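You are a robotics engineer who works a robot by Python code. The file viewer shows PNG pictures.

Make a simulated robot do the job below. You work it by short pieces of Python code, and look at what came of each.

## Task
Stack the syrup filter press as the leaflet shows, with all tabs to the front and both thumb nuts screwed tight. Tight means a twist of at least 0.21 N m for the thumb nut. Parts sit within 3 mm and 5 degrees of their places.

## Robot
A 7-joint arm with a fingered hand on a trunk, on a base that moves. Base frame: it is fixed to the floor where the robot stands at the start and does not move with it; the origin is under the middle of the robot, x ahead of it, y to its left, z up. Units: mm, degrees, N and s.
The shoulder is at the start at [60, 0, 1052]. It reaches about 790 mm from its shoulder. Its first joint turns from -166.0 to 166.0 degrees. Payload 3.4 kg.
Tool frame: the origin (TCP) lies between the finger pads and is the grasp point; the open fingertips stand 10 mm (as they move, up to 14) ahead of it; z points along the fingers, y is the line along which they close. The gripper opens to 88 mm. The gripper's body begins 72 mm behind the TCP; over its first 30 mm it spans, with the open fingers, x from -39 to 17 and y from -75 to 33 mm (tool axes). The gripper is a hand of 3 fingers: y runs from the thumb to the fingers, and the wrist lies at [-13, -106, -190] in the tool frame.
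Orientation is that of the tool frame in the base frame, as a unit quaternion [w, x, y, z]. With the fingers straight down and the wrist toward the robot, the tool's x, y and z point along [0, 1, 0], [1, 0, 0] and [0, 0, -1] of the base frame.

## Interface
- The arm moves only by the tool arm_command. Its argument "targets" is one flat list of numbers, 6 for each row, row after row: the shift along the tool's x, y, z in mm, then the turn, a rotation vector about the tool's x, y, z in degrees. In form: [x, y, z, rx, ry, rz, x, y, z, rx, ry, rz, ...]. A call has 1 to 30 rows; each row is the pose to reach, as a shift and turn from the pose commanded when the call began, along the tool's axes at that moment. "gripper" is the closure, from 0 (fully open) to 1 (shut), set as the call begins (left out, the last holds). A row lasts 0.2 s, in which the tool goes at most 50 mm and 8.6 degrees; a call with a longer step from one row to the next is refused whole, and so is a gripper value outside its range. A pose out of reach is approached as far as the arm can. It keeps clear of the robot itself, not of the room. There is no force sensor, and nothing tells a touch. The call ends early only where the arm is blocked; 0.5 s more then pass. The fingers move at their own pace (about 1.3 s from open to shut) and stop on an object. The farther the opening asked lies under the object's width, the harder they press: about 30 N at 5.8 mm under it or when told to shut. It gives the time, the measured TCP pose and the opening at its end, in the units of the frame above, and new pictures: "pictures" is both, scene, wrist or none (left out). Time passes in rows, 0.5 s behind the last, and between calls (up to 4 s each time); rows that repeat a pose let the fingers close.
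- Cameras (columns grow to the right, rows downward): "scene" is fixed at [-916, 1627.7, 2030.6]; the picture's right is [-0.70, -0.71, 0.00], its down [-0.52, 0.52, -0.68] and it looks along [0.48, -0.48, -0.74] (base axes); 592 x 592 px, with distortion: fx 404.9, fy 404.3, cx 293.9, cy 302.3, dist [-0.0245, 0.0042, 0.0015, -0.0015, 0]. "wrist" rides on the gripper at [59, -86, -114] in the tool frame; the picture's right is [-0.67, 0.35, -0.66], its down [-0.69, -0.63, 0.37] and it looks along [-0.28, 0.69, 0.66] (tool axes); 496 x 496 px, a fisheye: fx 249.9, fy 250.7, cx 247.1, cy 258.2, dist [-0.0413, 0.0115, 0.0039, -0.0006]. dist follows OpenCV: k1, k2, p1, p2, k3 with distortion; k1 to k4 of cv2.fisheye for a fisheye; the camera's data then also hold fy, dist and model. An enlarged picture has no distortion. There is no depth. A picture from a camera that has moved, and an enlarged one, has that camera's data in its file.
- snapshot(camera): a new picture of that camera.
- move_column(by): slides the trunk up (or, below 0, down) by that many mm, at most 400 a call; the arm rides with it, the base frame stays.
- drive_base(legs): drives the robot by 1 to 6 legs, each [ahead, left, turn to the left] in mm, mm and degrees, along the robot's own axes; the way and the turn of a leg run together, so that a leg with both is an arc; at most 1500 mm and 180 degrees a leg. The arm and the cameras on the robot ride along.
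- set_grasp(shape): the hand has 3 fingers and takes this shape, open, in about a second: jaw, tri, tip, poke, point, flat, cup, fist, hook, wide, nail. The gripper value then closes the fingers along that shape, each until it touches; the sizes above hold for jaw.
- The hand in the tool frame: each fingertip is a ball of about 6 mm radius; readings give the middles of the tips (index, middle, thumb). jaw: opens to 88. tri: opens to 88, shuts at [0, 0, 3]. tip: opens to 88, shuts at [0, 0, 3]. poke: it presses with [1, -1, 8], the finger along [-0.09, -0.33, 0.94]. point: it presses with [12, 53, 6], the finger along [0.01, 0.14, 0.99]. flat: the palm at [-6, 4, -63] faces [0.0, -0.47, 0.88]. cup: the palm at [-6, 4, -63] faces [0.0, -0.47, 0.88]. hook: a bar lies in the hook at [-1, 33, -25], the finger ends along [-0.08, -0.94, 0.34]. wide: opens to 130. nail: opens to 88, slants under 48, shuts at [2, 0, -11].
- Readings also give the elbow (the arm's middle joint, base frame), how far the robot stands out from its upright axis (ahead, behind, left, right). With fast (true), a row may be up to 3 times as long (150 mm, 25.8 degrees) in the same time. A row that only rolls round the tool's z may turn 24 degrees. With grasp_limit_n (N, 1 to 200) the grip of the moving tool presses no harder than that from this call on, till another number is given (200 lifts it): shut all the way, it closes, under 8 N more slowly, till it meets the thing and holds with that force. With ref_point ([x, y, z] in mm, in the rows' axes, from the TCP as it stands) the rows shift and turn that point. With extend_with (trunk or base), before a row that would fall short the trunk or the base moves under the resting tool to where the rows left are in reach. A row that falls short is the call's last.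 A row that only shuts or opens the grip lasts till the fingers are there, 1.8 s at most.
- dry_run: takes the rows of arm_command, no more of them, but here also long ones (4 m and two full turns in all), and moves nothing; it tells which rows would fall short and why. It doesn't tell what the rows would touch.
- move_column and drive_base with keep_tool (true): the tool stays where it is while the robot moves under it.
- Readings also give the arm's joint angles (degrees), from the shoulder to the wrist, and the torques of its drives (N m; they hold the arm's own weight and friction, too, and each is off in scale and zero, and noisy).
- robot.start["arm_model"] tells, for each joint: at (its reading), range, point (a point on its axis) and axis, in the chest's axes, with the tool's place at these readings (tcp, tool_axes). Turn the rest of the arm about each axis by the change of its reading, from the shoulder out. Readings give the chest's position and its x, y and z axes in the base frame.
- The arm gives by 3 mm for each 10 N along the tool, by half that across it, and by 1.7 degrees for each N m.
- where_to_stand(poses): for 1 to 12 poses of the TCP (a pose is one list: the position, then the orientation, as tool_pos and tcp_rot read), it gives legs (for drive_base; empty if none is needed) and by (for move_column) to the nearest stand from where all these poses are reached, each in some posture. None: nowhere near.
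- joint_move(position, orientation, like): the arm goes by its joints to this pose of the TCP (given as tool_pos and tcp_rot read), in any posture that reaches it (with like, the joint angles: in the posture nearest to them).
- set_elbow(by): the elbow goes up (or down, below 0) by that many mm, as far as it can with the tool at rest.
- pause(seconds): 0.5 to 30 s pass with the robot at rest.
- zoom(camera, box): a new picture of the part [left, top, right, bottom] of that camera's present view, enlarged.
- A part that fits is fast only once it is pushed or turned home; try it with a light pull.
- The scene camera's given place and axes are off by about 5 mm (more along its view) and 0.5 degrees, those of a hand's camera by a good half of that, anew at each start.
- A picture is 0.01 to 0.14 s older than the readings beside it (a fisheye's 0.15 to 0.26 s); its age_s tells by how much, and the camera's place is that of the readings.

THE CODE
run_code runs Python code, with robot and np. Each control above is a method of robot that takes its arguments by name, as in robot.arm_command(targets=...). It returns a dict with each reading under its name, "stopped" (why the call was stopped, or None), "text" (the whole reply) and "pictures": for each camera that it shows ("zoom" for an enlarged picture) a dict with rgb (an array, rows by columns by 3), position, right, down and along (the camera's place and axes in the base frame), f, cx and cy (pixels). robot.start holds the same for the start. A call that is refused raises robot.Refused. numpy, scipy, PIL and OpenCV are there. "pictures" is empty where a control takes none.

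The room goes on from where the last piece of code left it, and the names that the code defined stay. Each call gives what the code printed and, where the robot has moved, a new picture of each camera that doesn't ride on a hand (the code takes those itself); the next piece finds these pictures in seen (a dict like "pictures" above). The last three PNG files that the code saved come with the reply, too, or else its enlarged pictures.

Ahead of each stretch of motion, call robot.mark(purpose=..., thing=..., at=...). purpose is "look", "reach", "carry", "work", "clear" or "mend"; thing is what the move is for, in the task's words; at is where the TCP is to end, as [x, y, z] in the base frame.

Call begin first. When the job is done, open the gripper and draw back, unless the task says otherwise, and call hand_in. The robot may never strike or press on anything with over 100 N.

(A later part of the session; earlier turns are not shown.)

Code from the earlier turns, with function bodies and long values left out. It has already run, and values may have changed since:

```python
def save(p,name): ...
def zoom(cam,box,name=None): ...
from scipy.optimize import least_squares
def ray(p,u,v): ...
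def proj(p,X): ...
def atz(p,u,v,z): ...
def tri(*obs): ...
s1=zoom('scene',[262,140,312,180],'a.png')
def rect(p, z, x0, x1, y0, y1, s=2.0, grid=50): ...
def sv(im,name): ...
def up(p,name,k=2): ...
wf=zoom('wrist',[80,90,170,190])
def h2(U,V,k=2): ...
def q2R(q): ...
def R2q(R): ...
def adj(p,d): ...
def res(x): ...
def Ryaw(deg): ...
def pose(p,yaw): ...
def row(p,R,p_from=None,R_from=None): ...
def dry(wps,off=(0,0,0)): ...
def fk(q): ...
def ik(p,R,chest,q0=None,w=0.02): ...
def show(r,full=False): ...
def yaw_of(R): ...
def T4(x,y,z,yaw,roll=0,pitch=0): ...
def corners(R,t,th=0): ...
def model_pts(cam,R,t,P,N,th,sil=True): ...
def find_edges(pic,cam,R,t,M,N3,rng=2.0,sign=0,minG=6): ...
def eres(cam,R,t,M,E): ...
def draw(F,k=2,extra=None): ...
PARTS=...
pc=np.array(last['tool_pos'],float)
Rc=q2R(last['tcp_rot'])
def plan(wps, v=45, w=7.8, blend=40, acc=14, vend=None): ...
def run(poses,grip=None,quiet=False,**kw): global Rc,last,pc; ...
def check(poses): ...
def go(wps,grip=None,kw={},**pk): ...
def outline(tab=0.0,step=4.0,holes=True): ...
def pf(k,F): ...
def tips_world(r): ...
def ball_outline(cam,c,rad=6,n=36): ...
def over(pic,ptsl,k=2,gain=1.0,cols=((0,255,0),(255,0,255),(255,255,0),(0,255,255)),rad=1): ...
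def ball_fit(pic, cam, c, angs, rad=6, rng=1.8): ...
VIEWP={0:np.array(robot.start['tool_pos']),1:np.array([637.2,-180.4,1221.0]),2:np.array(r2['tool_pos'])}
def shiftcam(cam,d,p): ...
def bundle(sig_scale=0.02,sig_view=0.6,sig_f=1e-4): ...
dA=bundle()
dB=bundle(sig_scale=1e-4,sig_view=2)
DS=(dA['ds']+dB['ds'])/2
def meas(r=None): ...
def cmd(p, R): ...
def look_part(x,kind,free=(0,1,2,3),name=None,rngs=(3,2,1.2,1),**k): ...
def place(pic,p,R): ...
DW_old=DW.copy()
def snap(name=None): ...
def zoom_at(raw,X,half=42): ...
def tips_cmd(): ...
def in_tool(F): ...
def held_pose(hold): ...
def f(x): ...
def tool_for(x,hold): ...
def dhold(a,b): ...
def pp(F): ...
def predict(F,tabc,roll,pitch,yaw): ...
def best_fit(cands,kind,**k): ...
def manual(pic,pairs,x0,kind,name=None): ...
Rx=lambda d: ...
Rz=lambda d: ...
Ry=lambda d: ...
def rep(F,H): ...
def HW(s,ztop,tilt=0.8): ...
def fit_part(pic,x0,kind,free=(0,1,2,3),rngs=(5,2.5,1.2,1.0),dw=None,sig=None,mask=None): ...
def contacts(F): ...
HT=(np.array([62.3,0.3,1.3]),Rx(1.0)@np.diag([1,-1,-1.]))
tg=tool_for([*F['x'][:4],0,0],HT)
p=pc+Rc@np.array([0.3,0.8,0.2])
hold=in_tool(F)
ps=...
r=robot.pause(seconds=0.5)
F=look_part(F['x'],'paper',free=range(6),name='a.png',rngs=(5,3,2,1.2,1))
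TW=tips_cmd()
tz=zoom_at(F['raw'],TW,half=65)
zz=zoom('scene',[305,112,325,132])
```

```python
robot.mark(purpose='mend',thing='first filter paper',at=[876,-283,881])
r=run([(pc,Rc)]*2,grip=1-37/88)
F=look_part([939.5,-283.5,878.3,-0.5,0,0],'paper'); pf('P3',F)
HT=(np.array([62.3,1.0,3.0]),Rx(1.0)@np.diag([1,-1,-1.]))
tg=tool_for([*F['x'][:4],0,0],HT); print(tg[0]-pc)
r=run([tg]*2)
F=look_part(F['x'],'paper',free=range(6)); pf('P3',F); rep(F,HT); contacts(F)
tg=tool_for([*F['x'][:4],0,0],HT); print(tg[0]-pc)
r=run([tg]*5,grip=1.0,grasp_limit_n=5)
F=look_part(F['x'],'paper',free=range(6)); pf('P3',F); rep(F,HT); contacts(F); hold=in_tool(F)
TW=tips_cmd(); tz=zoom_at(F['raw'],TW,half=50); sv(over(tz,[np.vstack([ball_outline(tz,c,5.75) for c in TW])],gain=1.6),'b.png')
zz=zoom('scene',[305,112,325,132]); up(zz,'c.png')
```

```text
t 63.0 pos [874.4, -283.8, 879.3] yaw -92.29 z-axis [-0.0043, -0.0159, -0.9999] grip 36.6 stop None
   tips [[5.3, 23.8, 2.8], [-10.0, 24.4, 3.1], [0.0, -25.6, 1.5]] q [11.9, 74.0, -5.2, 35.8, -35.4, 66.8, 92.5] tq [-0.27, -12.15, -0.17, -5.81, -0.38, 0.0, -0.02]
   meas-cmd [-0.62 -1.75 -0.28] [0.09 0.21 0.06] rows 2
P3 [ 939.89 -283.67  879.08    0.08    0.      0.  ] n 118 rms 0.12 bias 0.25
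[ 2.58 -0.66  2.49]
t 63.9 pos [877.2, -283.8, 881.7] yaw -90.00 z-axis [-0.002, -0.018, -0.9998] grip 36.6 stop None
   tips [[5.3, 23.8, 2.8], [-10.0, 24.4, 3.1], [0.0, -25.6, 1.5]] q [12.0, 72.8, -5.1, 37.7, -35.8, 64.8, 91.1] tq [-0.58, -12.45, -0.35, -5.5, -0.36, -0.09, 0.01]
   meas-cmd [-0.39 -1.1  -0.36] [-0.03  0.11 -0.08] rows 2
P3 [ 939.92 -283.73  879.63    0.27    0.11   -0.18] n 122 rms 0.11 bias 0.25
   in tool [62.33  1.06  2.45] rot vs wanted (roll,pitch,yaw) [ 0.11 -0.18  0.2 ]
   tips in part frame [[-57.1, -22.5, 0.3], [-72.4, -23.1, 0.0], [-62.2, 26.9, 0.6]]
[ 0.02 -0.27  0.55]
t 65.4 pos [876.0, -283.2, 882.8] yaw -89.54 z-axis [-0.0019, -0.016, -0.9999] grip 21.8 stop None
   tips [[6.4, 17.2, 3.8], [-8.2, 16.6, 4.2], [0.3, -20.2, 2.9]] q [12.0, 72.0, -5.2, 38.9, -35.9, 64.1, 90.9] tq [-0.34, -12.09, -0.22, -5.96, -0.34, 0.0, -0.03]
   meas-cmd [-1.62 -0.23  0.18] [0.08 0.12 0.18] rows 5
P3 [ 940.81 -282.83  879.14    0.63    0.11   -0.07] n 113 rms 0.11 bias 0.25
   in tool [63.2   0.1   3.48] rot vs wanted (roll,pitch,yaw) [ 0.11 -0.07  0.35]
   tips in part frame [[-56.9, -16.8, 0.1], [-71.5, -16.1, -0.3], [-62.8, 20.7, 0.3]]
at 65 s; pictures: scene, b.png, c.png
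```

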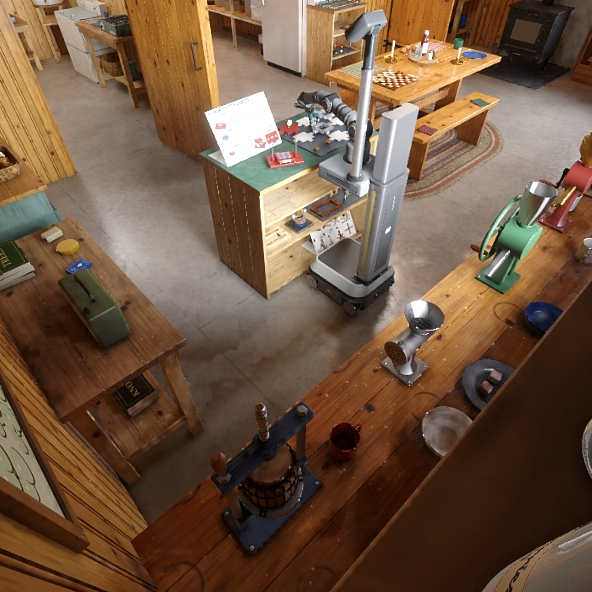

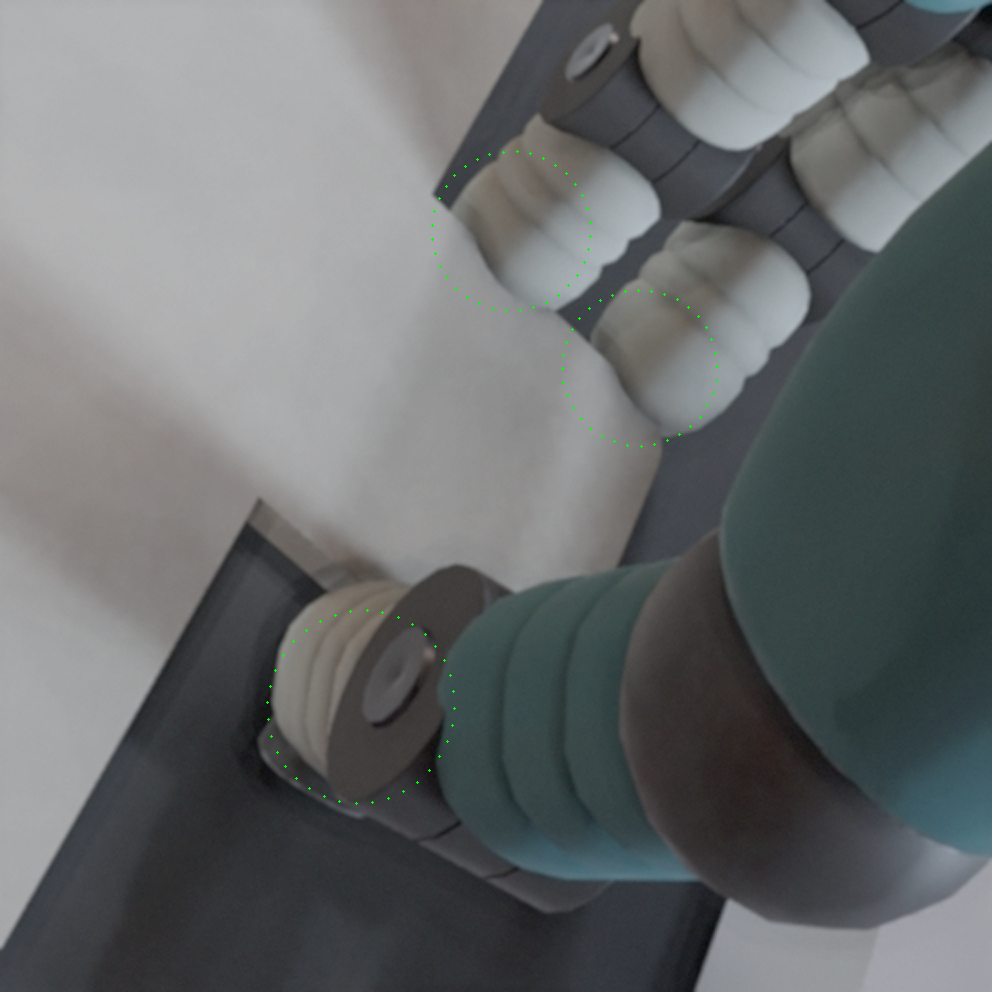

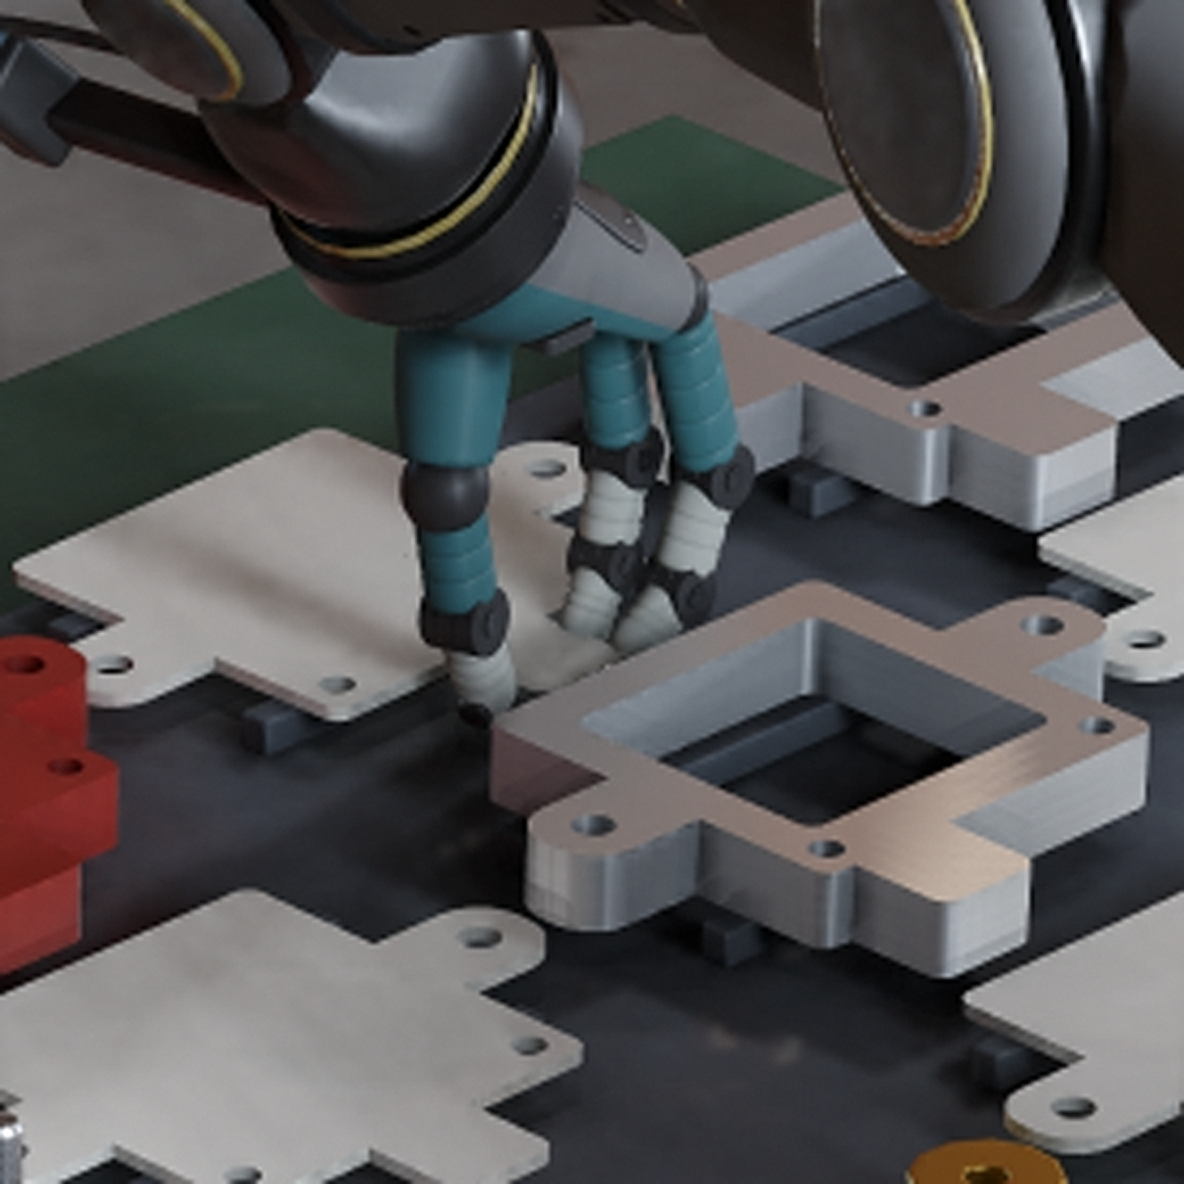

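```python
def lookH(name=None,extra=()):
    global F,hold
    x=np.array(held_pose(hold)); F=best_fit([x]+[x+np.array(e) for e in extra],'paper'); pf('P3',F); rep(F,HT); contacts(F); hold=in_tool(F)
    if name: sv(draw(F),name)
ps=plan([(pc+np.array([0,0,5.]),Rc)],v=3,acc=4); r=run(ps+[ps[-1]]*2)
lookH(extra=[[0,0,-3.5,0,0,3],[0,0,-5,0,0,0]])
if r['grip_width']>20:
    r=run([(pc,Rc)]*4,grip=1.0,grasp_limit_n=10)
    lookH('a.png',extra=[[0,0,-2,0,0,-3],[0,0,3,0,0,5]])
TW=tips_cmd(); tz=zoom_at(F['raw'],TW,half=50); sv(over(tz,[np.vstack([ball_outline(tz,c,5.75) for c in TW])],gain=1.6),'b.png')
```

```text
t 66.3 pos [877.7, -284.1, 887.7] yaw -89.54 z-axis [-0.0019, -0.016, -0.9999] grip 22.9 stop None
   tips [[6.4, 17.2, 3.8], [-8.2, 16.6, 4.2], [0.3, -20.3, 1.9]] q [12.1, 72.0, -5.1, 38.0, -35.7, 64.8, 90.3] tq [-0.2, -12.49, -0.24, -6.26, -0.37, 0.02, -0.04]
   meas-cmd [ 0.08 -1.13  0.08] [0.08 0.12 0.18] rows 4
P3 [ 940.89 -282.85  881.17    0.43    0.93    2.46] n 114 rms 0.11 bias 0.25
   in tool [63.27  0.07  6.45] rot vs wanted (roll,pitch,yaw) [0.93 2.46 0.14]
   tips in part frame [[-57.0, -16.9, 0.8], [-71.6, -16.3, -0.3], [-63.0, 20.6, 1.2]]
t 67.2 pos [877.8, -284.1, 887.7] yaw -89.54 z-axis [-0.0019, -0.016, -0.9999] grip 22.1 stop None
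   tips [[4.5, 16.2, 3.1], [-9.9, 16.9, 3.4], [0.3, -19.1, 3.1]] q [12.1, 72.0, -5.1, 38.0, -35.7, 64.8, 90.3] tq [-0.23, -12.2, -0.25, -6.05, -0.37, -0.03, -0.02]
   meas-cmd [ 0.18 -1.13  0.08] [0.08 0.12 0.18] rows 4
P3 [ 940.69 -283.77  880.7    -0.36   -0.11    3.12] n 107 rms 0.10 bias 0.25
   in tool [63.07  0.98  6.94] rot vs wanted (roll,pitch,yaw) [-0.09  3.12 -0.63]
   tips in part frame [[-58.5, -15.8, 0.9], [-72.9, -16.7, -0.2], [-63.1, 19.4, 0.1]]
at 67 s; pictures: scene, a.png, b.png
```

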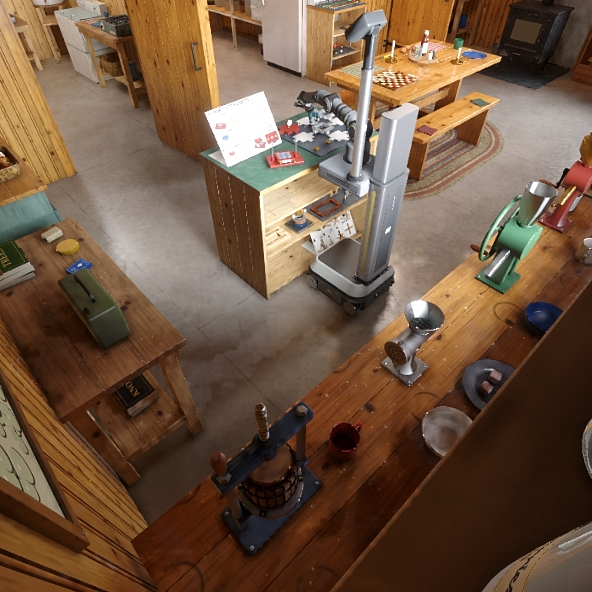

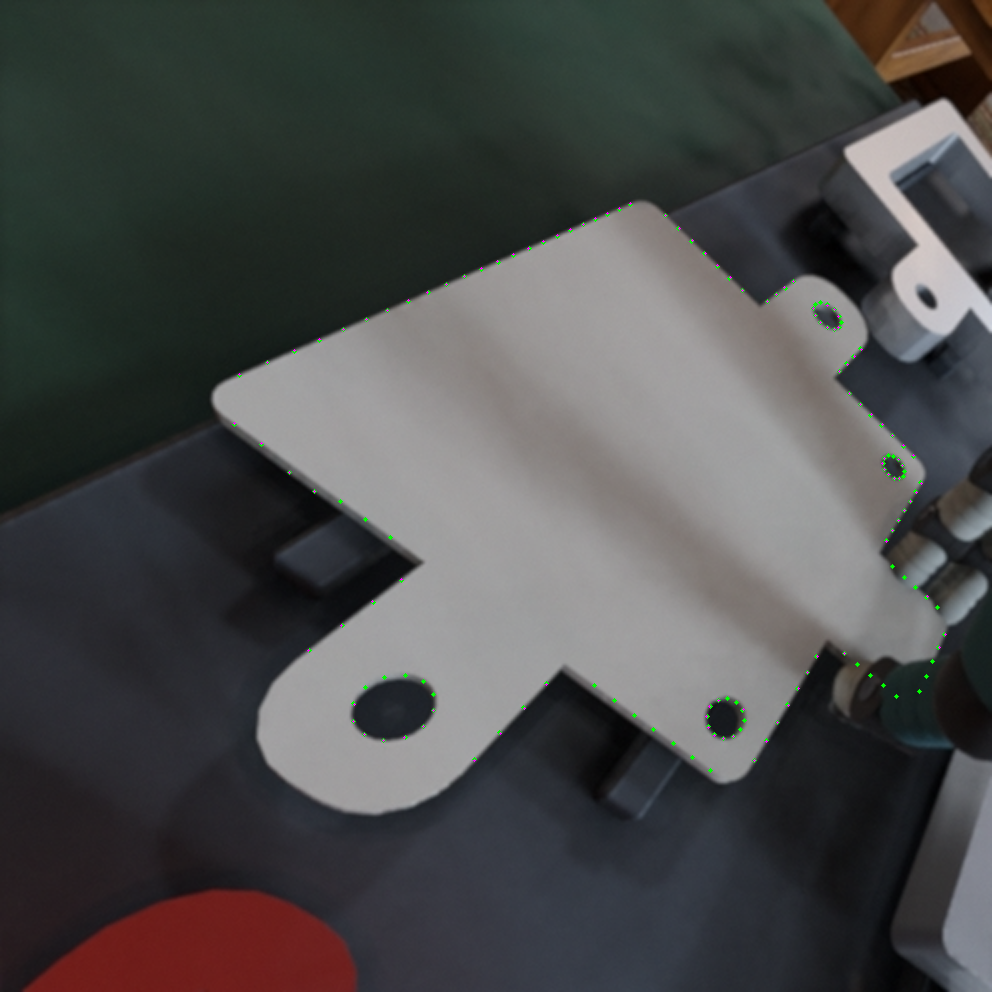

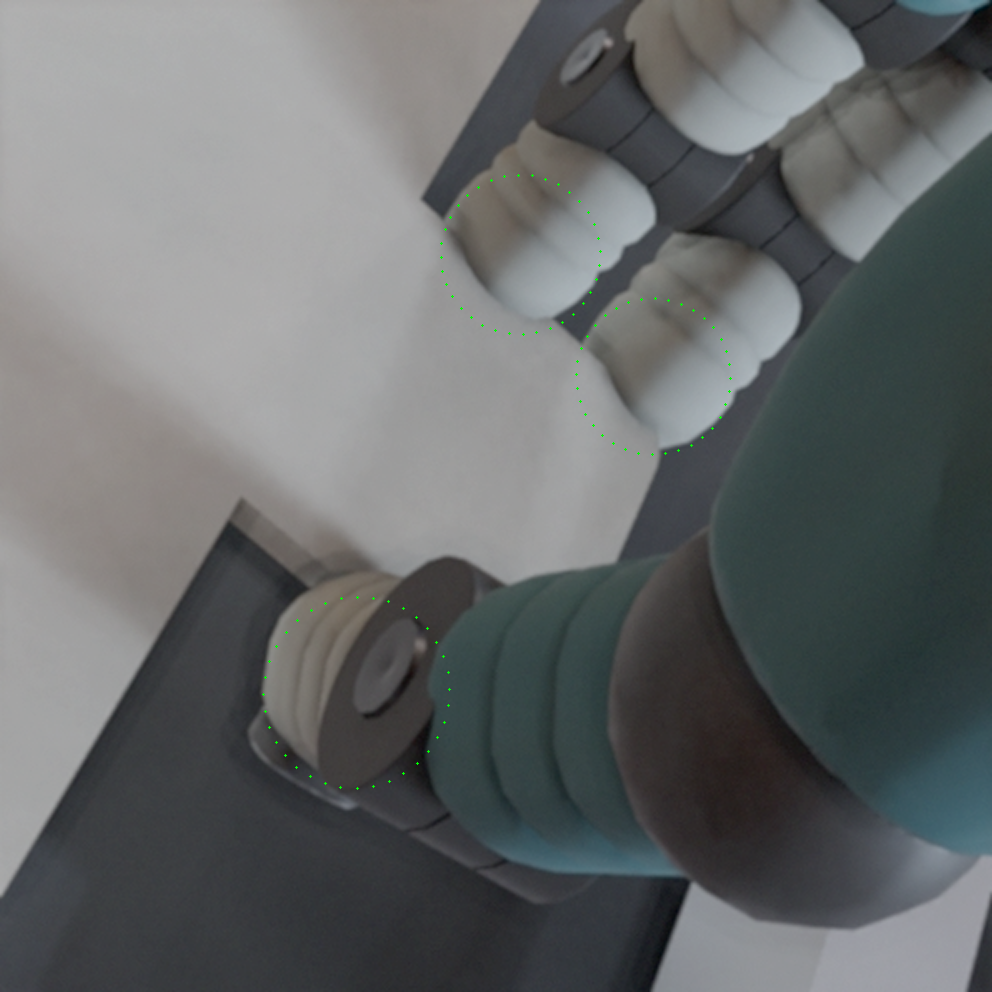

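```python
r=run([(pc+np.array([0,0,3.5]),Rc),(pc+np.array([0,0,7.]),Rc),(pc+np.array([0,0,7.]),Rc)])
lookH(extra=[[0,0,-3,0,0,2.5],[0,0,-5,0,0,4.5]]); pp(F)
r=robot.pause(seconds=0.5); last=r; show(r)
lookH('a.png',extra=[[0,0,-2,0,0,2]]); pp(F)
TW=tips_cmd(); tz=zoom_at(F['raw'],TW,half=50); sv(over(tz,[np.vstack([ball_outline(tz,c,5.75) for c in TW])],gain=1.6),'b.png')
```

```text
t 68.1 pos [877.3, -284.9, 895.8] yaw -89.54 z-axis [-0.0019, -0.016, -0.9999] grip 22.1 stop None
   tips [[4.5, 16.2, 3.1], [-9.9, 16.9, 3.4], [0.3, -19.1, 3.1]] q [12.1, 71.1, -5.1, 38.5, -35.6, 65.1, 89.9] tq [-0.25, -12.43, -0.33, -5.79, -0.4, -0.11, 0.04]
   meas-cmd [-0.32 -1.93  1.18] [0.08 0.12 0.18] rows 3
P3 [ 940.7  -283.93  887.31   -0.45   -0.35    3.42] n 113 rms 0.12 bias 0.25
   in tool [63.08  1.13  7.33] rot vs wanted (roll,pitch,yaw) [-0.33  3.42 -0.71]
   tips in part frame [[-58.6, -15.7, 0.9], [-72.9, -16.6, -0.2], [-63.2, 19.5, 0.2]]
    earL [ 941.13 -202.95  883.82] tool [ 63.9  -79.89   9.4 ]
    earR [ 939.91 -364.95  884.81] tool [61.91 82.09 11.24]
    tab [ 877.73 -283.45  889.57] tool [0.11 0.38 5.06]
    backL [ 982.82 -234.28  881.51] tool [105.44 -48.41  12.27]
t 68.6 pos [877.2, -285.0, 895.8] yaw -89.54 z-axis [-0.0019, -0.016, -0.9999] grip 22.1 stop None
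   tips [[4.5, 16.2, 3.1], [-9.9, 16.9, 3.4], [0.3, -19.1, 3.1]] q [12.1, 71.0, -5.1, 38.6, -35.7, 65.1, 90.0] tq [-0.22, -12.1, -0.27, -6.07, -0.38, -0.01, -0.01]
P3 [ 940.65 -283.91  887.26   -0.45   -0.33    3.47] n 114 rms 0.12 bias 0.25
   in tool [63.03  1.11  7.37] rot vs wanted (roll,pitch,yaw) [-0.3   3.47 -0.72]
   tips in part frame [[-58.5, -15.8, 0.9], [-72.8, -16.6, -0.3], [-63.1, 19.5, 0.2]]
    earL [ 941.08 -202.93  883.81] tool [ 63.85 -79.92   9.41]
    earR [ 939.85 -364.92  884.73] tool [61.85 82.06 11.32]
    tab [ 877.68 -283.42  889.58] tool [0.06 0.36 5.04]
    backL [ 982.77 -234.26  881.44] tool [105.38 -48.44  12.33]
at 69 s; pictures: scene, a.png, b.png
```

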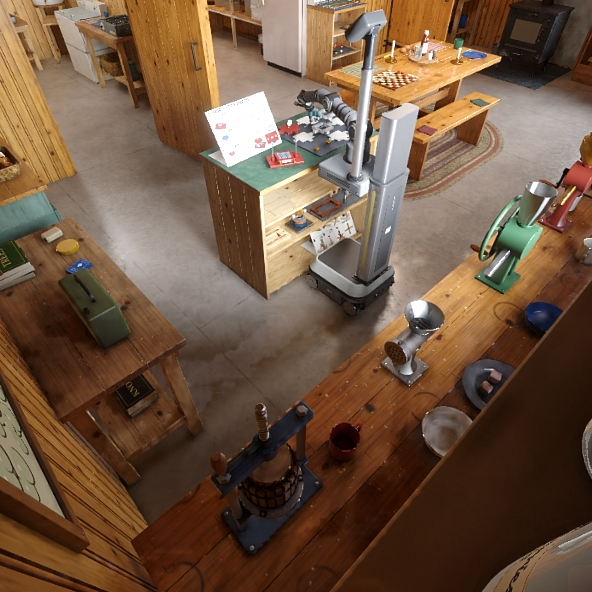

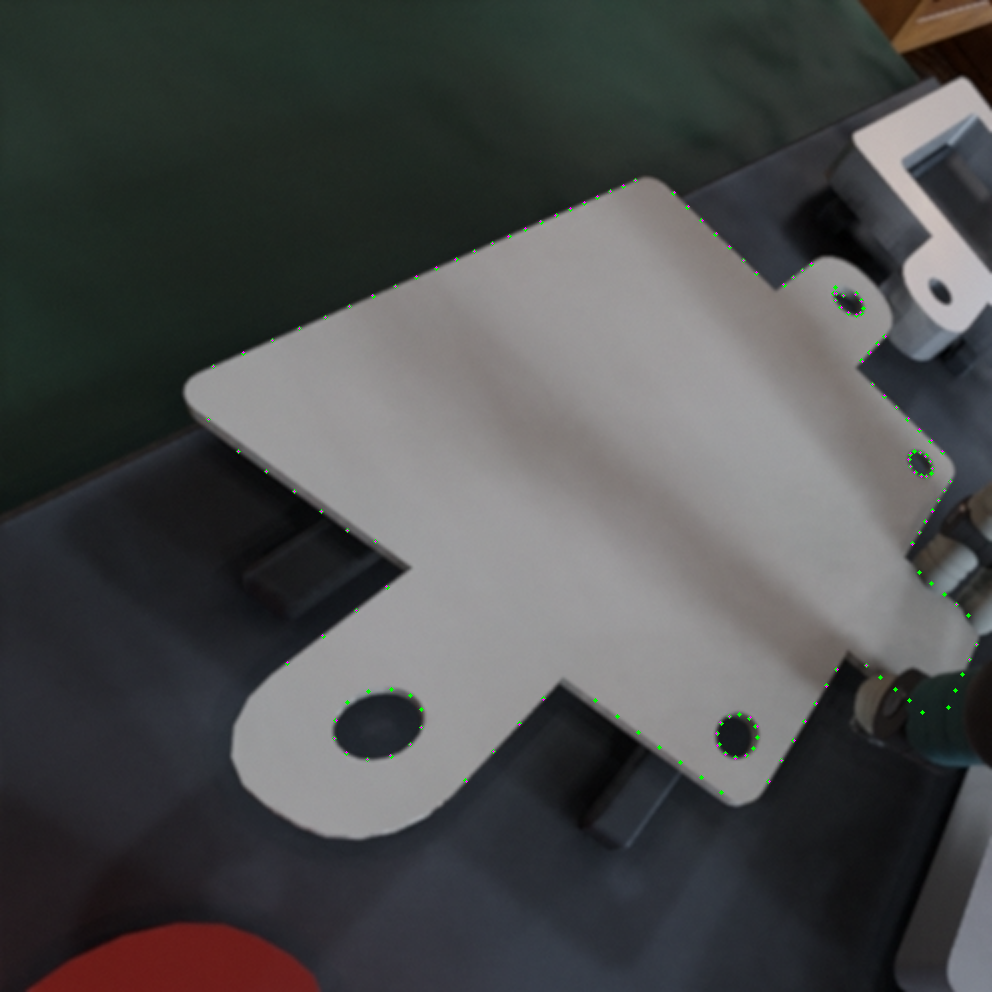

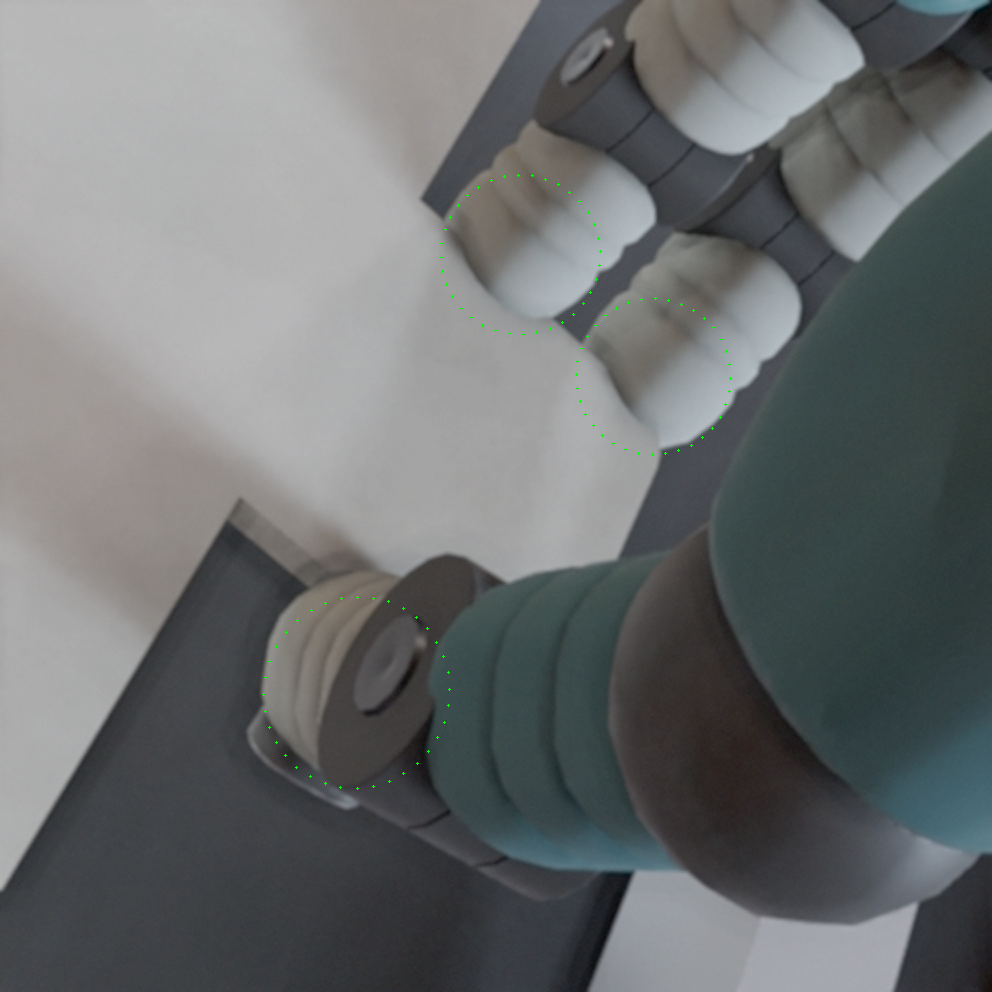

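```python
wf_=shiftcam(adj(wf,DW_old),(dA['v'][0]+dB['v'][0])/2,VIEWP[0]); s1_=adj(s1,DS)
RL=tri((wf_,*h2(576,202)),(s1_,118,88)); RR=tri((wf_,*h2(753,577)),(s1_,397,49)); BL=tri((wf_,*h2(411,471)),(s1_,202,294)); BR=tri((wf_,*h2(509,686)),(s1_,368,269))
print(RL,RR,BL,BR)
d=RL[0]-RR[0]; PRESS=np.r_[(RL[0]+RR[0])/2,np.degrees(np.arctan2(-d[0],d[1]))]; print(PRESS,np.linalg.norm(d))
def at_press(dx,dy,ztop,dyaw=0): 
    R=Rz(PRESS[3]); t=PRESS[:3]+R@np.array([dx,dy,0]); return [t[0],t[1],ztop,PRESS[3]+dyaw,0,0]
xa=at_press(-28,0,PRESS[2]+12); tg=tool_for(xa,hold); print(tg[0])
x0=held_pose(hold); wa_=tool_for([x0[0]-15,x0[1],975,x0[3],0,0],hold); wb_=tool_for(at_press(-32,-120,PRESS[2]+25,5),hold)
robot.mark(purpose='carry',thing='first filter paper',at=[float(v) for v in tg[0]])
ps=plan([wa_,wb_,tg],v=35,acc=7,blend=60); ps+=[ps[-1]]; print(len(ps))
if check(ps):
    r=run(ps); lookH('a.png',extra=[[0,0,-2,0,0,2]]); up(F['raw'],'b.png')
    zz=zoom('scene',[255,125,315,185],'c.png')
```

```text
(array([714.45, 219.11, 983.05]), [0.19, 0.19]) (array([651.58,  98.69, 982.89]), [0.45, 0.45]) (array([666.02, 213.9 , 896.37]), [0.16, 0.16]) (array([627.92, 140.96, 896.42]), [0.02, 0.02])
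[683.02 158.9  982.97 -27.57] 135.8479477470767
[602.21 201.56 998.49]
25
t 74.5 pos [601.6, 200.3, 1000.3] yaw -116.87 z-axis [0.0465, -0.0378, -0.9982] grip 21.4 stop None
   tips [[5.2, 17.1, 4.3], [-9.6, 16.8, 2.8], [1.8, -18.6, 3.1]] q [-39.5, 34.3, 11.9, 83.7, -16.6, 99.5, 172.1] tq [0.22, -9.32, 0.52, -4.58, -0.21, 0.51, -0.04]
   meas-cmd [-0.61 -1.26  1.81] [0.04 0.11 0.03] rows 25
P3 [658.61 171.07 992.08 -27.98   0.6    2.43] n 108 rms 0.17 bias 0.25
   in tool [63.58  1.58 10.31] rot vs wanted (roll,pitch,yaw) [ 0.3   5.9  -1.16]
   tips in part frame [[-58.4, -16.6, 0.3], [-73.3, -16.5, 0.3], [-62.5, 19.1, 0.3]]
at 75 s; pictures: scene, a.png, b.png, c.png
```

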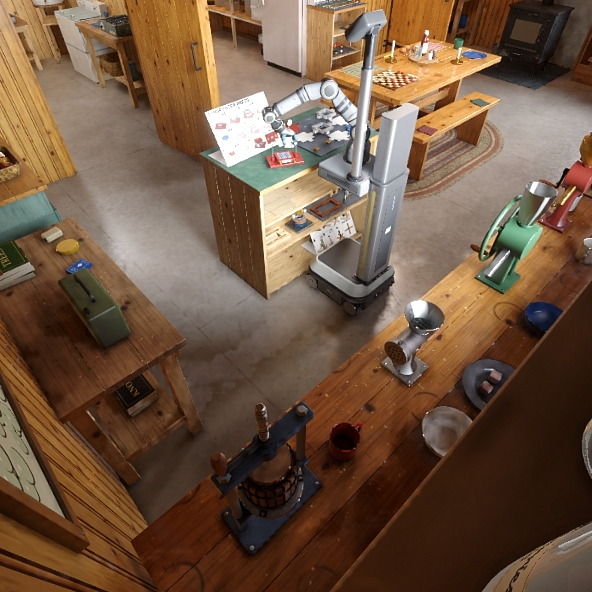

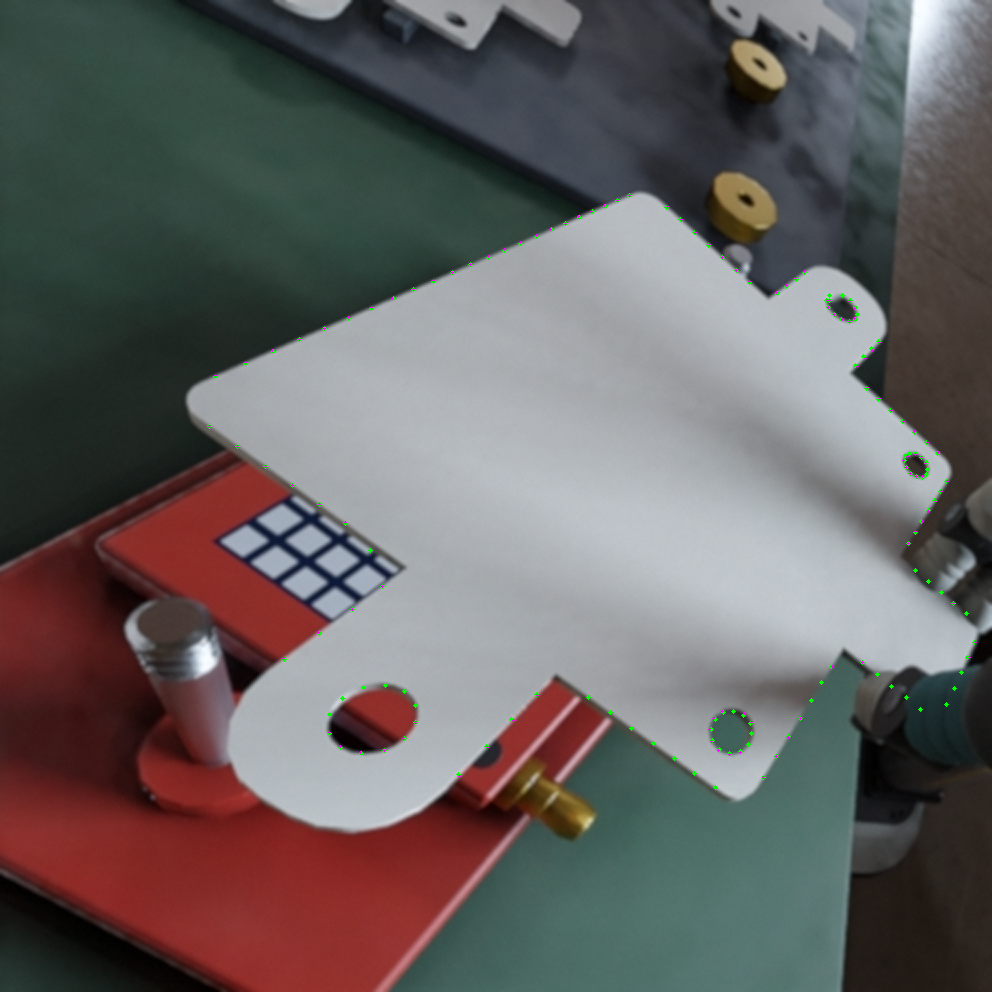

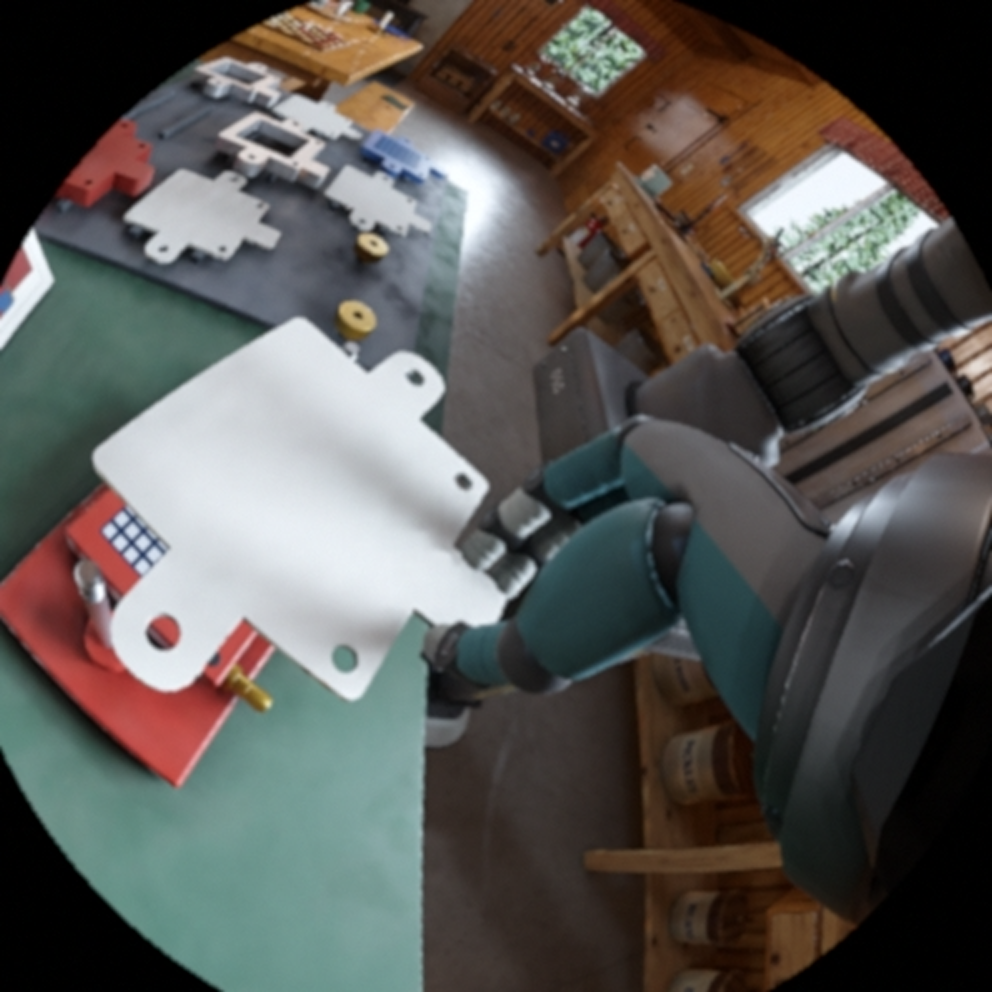

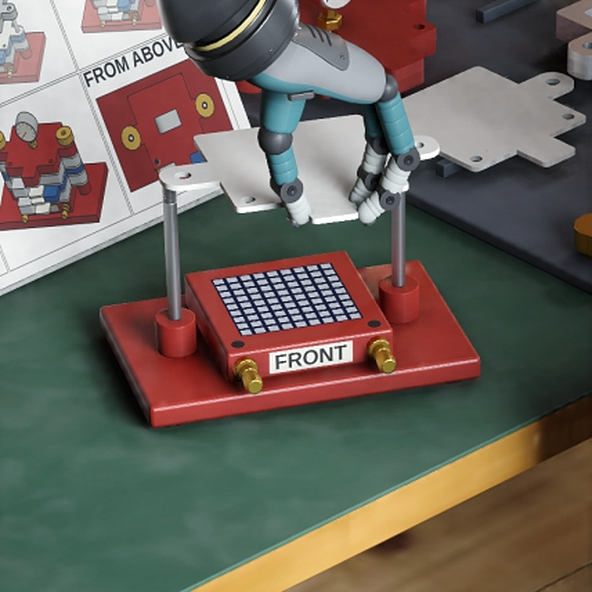

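```python
def rods(P=None):
    P=PRESS if P is None else P; return np.array([P[:3]+Rz(P[3])@np.array([0,s*68,0]) for s in (1,-1)])
def circ(c,rad,R=np.eye(3),n=36):
    a=np.linspace(0,2*np.pi,n,endpoint=False); return c+(R@np.c_[rad*np.cos(a),rad*np.sin(a),0*a].T).T
lookH(); raw=F['raw']; RD=rods()
zl=zoom_at(raw,RD[:1],half=20); zr=zoom_at(raw,RD[1:],half=20)
sv(over(zl,[proj(zl,circ(RD[0],3)),proj(zl,circ(RD[0]-[0,0,1],4))]),'a.png'); sv(over(zr,[proj(zr,circ(RD[1],3)),proj(zr,circ(RD[1]-[0,0,1],4))]),'b.png')
zb=zoom_at(raw,np.array([PRESS[:3]+Rz(PRESS[3])@np.array(v) for v in [(60,100,-107),(-60,100,-107),(-75,30,-95),(50,30,-87)]])); up(zb,'c.png')
print(zl['f'],zr['f'])
```

```text
P3 [658.62 171.07 992.04 -27.99   0.59   2.44] n 108 rms 0.17 bias 0.25
   in tool [63.59  1.59 10.35] rot vs wanted (roll,pitch,yaw) [ 0.3   5.9  -1.17]
   tips in part frame [[-58.4, -16.6, 0.4], [-73.3, -16.6, 0.3], [-62.6, 19.1, 0.4]]
1258.7 1850.3
at 75 s; pictures: a.png, b.png, c.png
```

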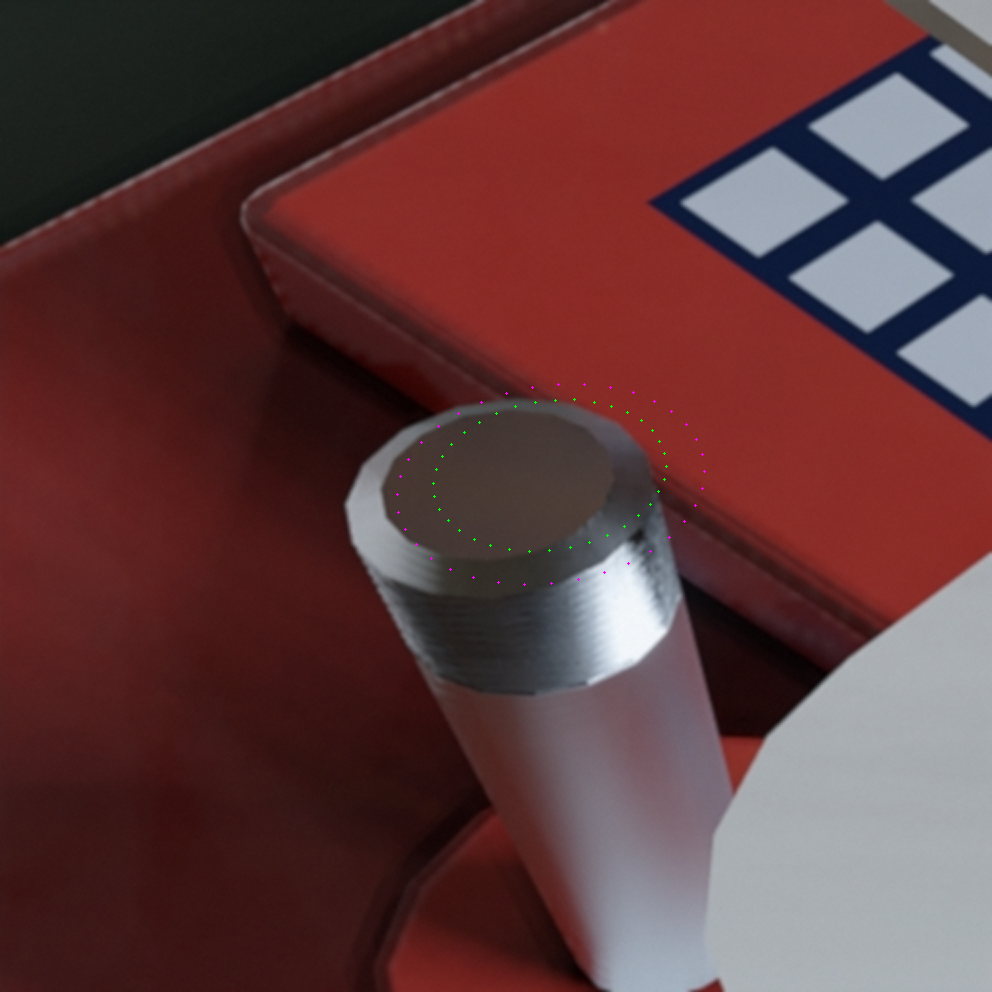

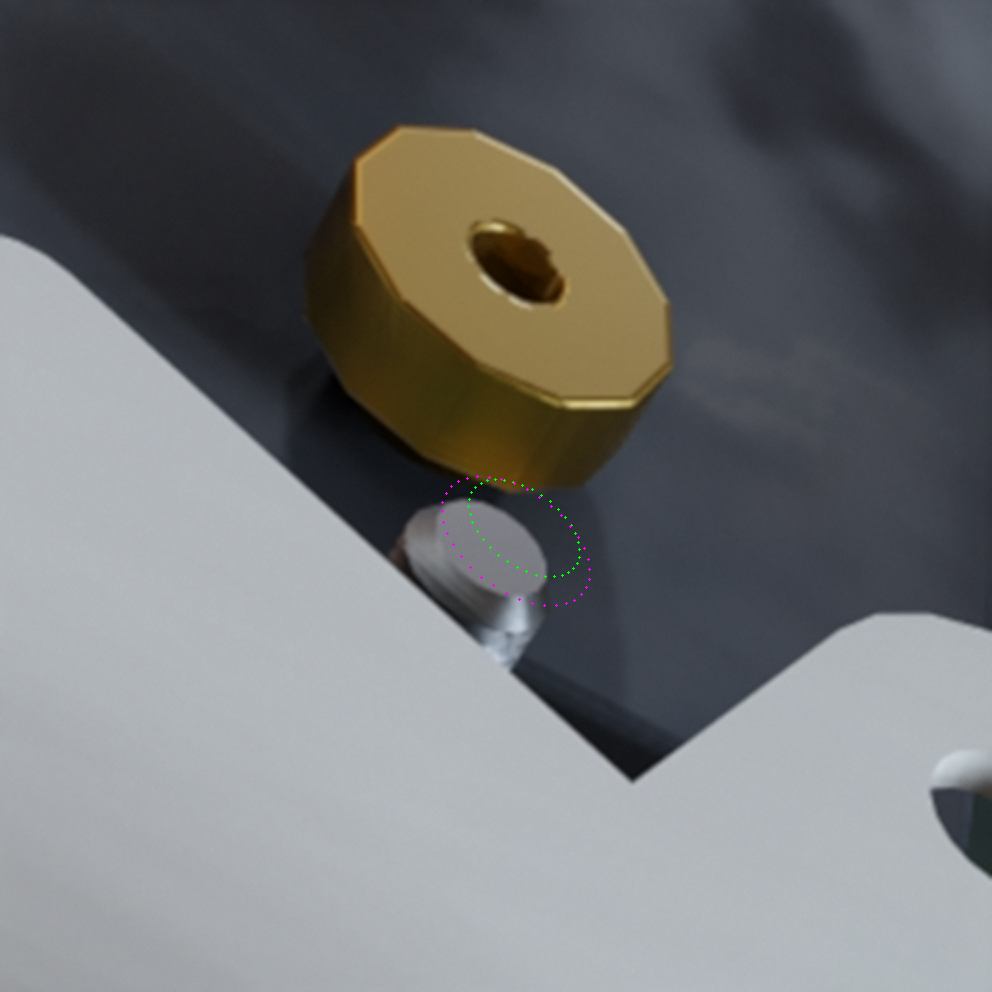

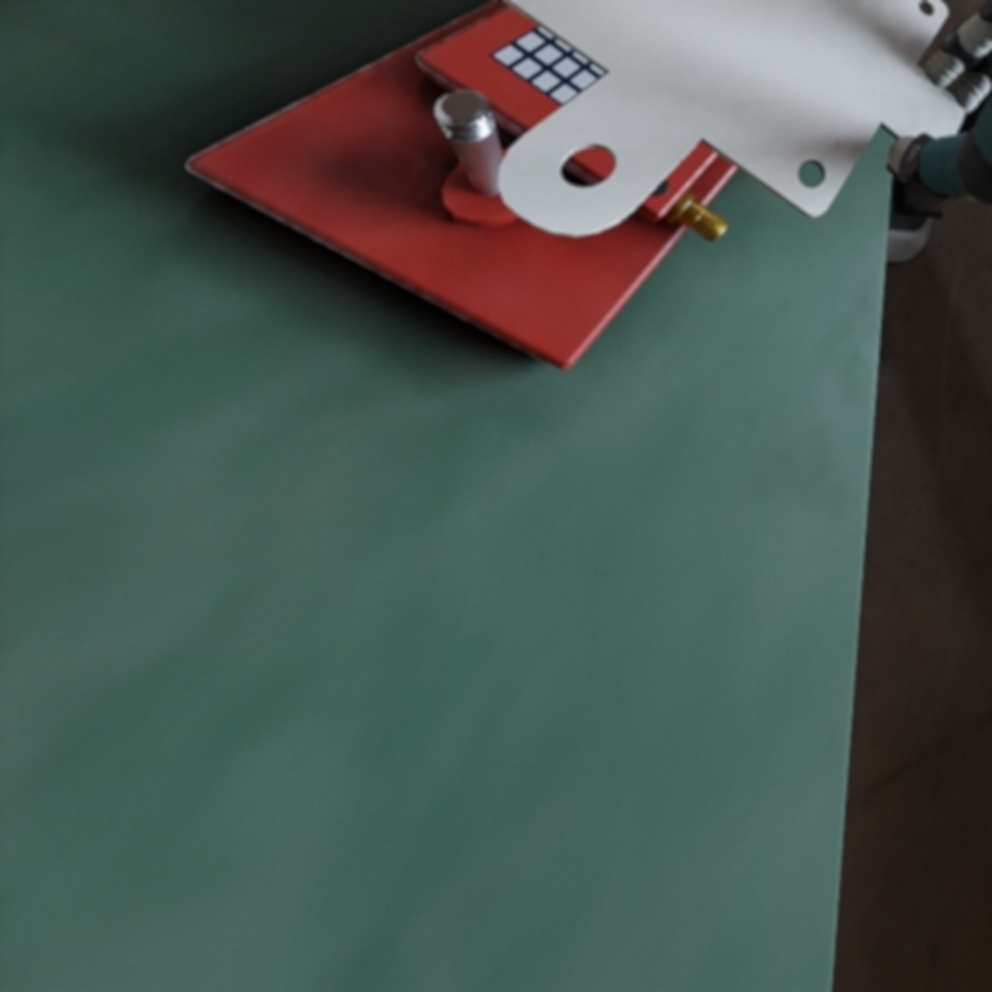

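```python
def solve_press(zl,ul,zr,ur):
    def f(P):
        RD=rods(P); return np.r_[proj(zl,RD[0])[0]-h2(*ul),proj(zr,RD[1])[0]-h2(*ur)]
    return least_squares(f,PRESS).x
PRESS=solve_press(zl,(498,482),zr,(492,548)); print(PRESS)
NUT1_px=(zr,h2(517,262))
def tipviews(F,th=3):
    global zl,zr
    raw=F['raw']; RD=rods(); R,t=T4(*F['x'])
    zl=zoom_at(raw,RD[:1],half=22); zr=zoom_at(raw,RD[1:],half=20); ims=[]
    for z,c,s in ((zl,RD[0],1),(zr,RD[1],-1)):
        hc=t+R@np.array([0,68*s,0]); ims.append(over(z,[proj(z,circ(c,3)),proj(z,circ(hc,4.6,R))],gain=1.3))
        print('   hole-rod in press axes',Rz(PRESS[3]).T@(hc-R[:,2]*th-c))
    sv(ims[0],'a.png'); sv(ims[1],'b.png')
tg=tool_for(at_press(0,0,PRESS[2]+3+2.8),hold)
robot.mark(purpose='carry',thing='first filter paper',at=[float(v) for v in tg[0]-[0,0,88]])
ps=plan([(tg[0]+[0,0,2],tg[1]),tg],v=14,acc=7,blend=4); ps+=[ps[-1]]
print(dry([ps[-1],(tg[0]-[0,0,45],tg[1]),(tg[0]-[0,0,90],tg[1])])['text'])
if check(ps):
    r=run(ps); lookH(); tipviews(F)
    zz=zoom('scene',[265,130,305,170],'c.png')
```

```text
[684.28 159.18 981.16 -27.9 ]
every row is in reach
fingertips at the last pose, as now bent (base frame): [[624.0, 171.0, 898.0], [612.0, 177.0, 898.0], [637.0, 205.0, 898.0]]
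t 75.8 pos [627.3, 189.0, 991.5] yaw -116.79 z-axis [0.084, -0.061, -0.9946] grip 21.4 stop None
   tips [[5.2, 17.1, 4.3], [-9.6, 16.8, 2.8], [1.8, -18.6, 3.1]] q [-40.7, 36.7, 7.3, 81.2, -18.4, 98.6, 169.9] tq [-0.01, -9.68, 0.54, -4.59, -0.27, 0.42, -0.02]
   meas-cmd [-0.35 -0.72  0.83] [ 0.36 -0.16  0.06] rows 5
P3 [684.33 159.23 986.8  -27.94  -0.01   0.34] n 107 rms 0.17 bias 0.25
   in tool [63.6   1.51 10.5 ] rot vs wanted (roll,pitch,yaw) [ 0.29  6.25 -1.21]
   tips in part frame [[-58.4, -16.7, 0.2], [-73.3, -16.7, 0.1], [-62.6, 18.9, 0.2]]
   hole-rod in press axes [0.05 0.07 2.64]
   hole-rod in press axes [-0.04  0.07  2.66]
at 76 s; pictures: scene, a.png, b.png, c.png
```

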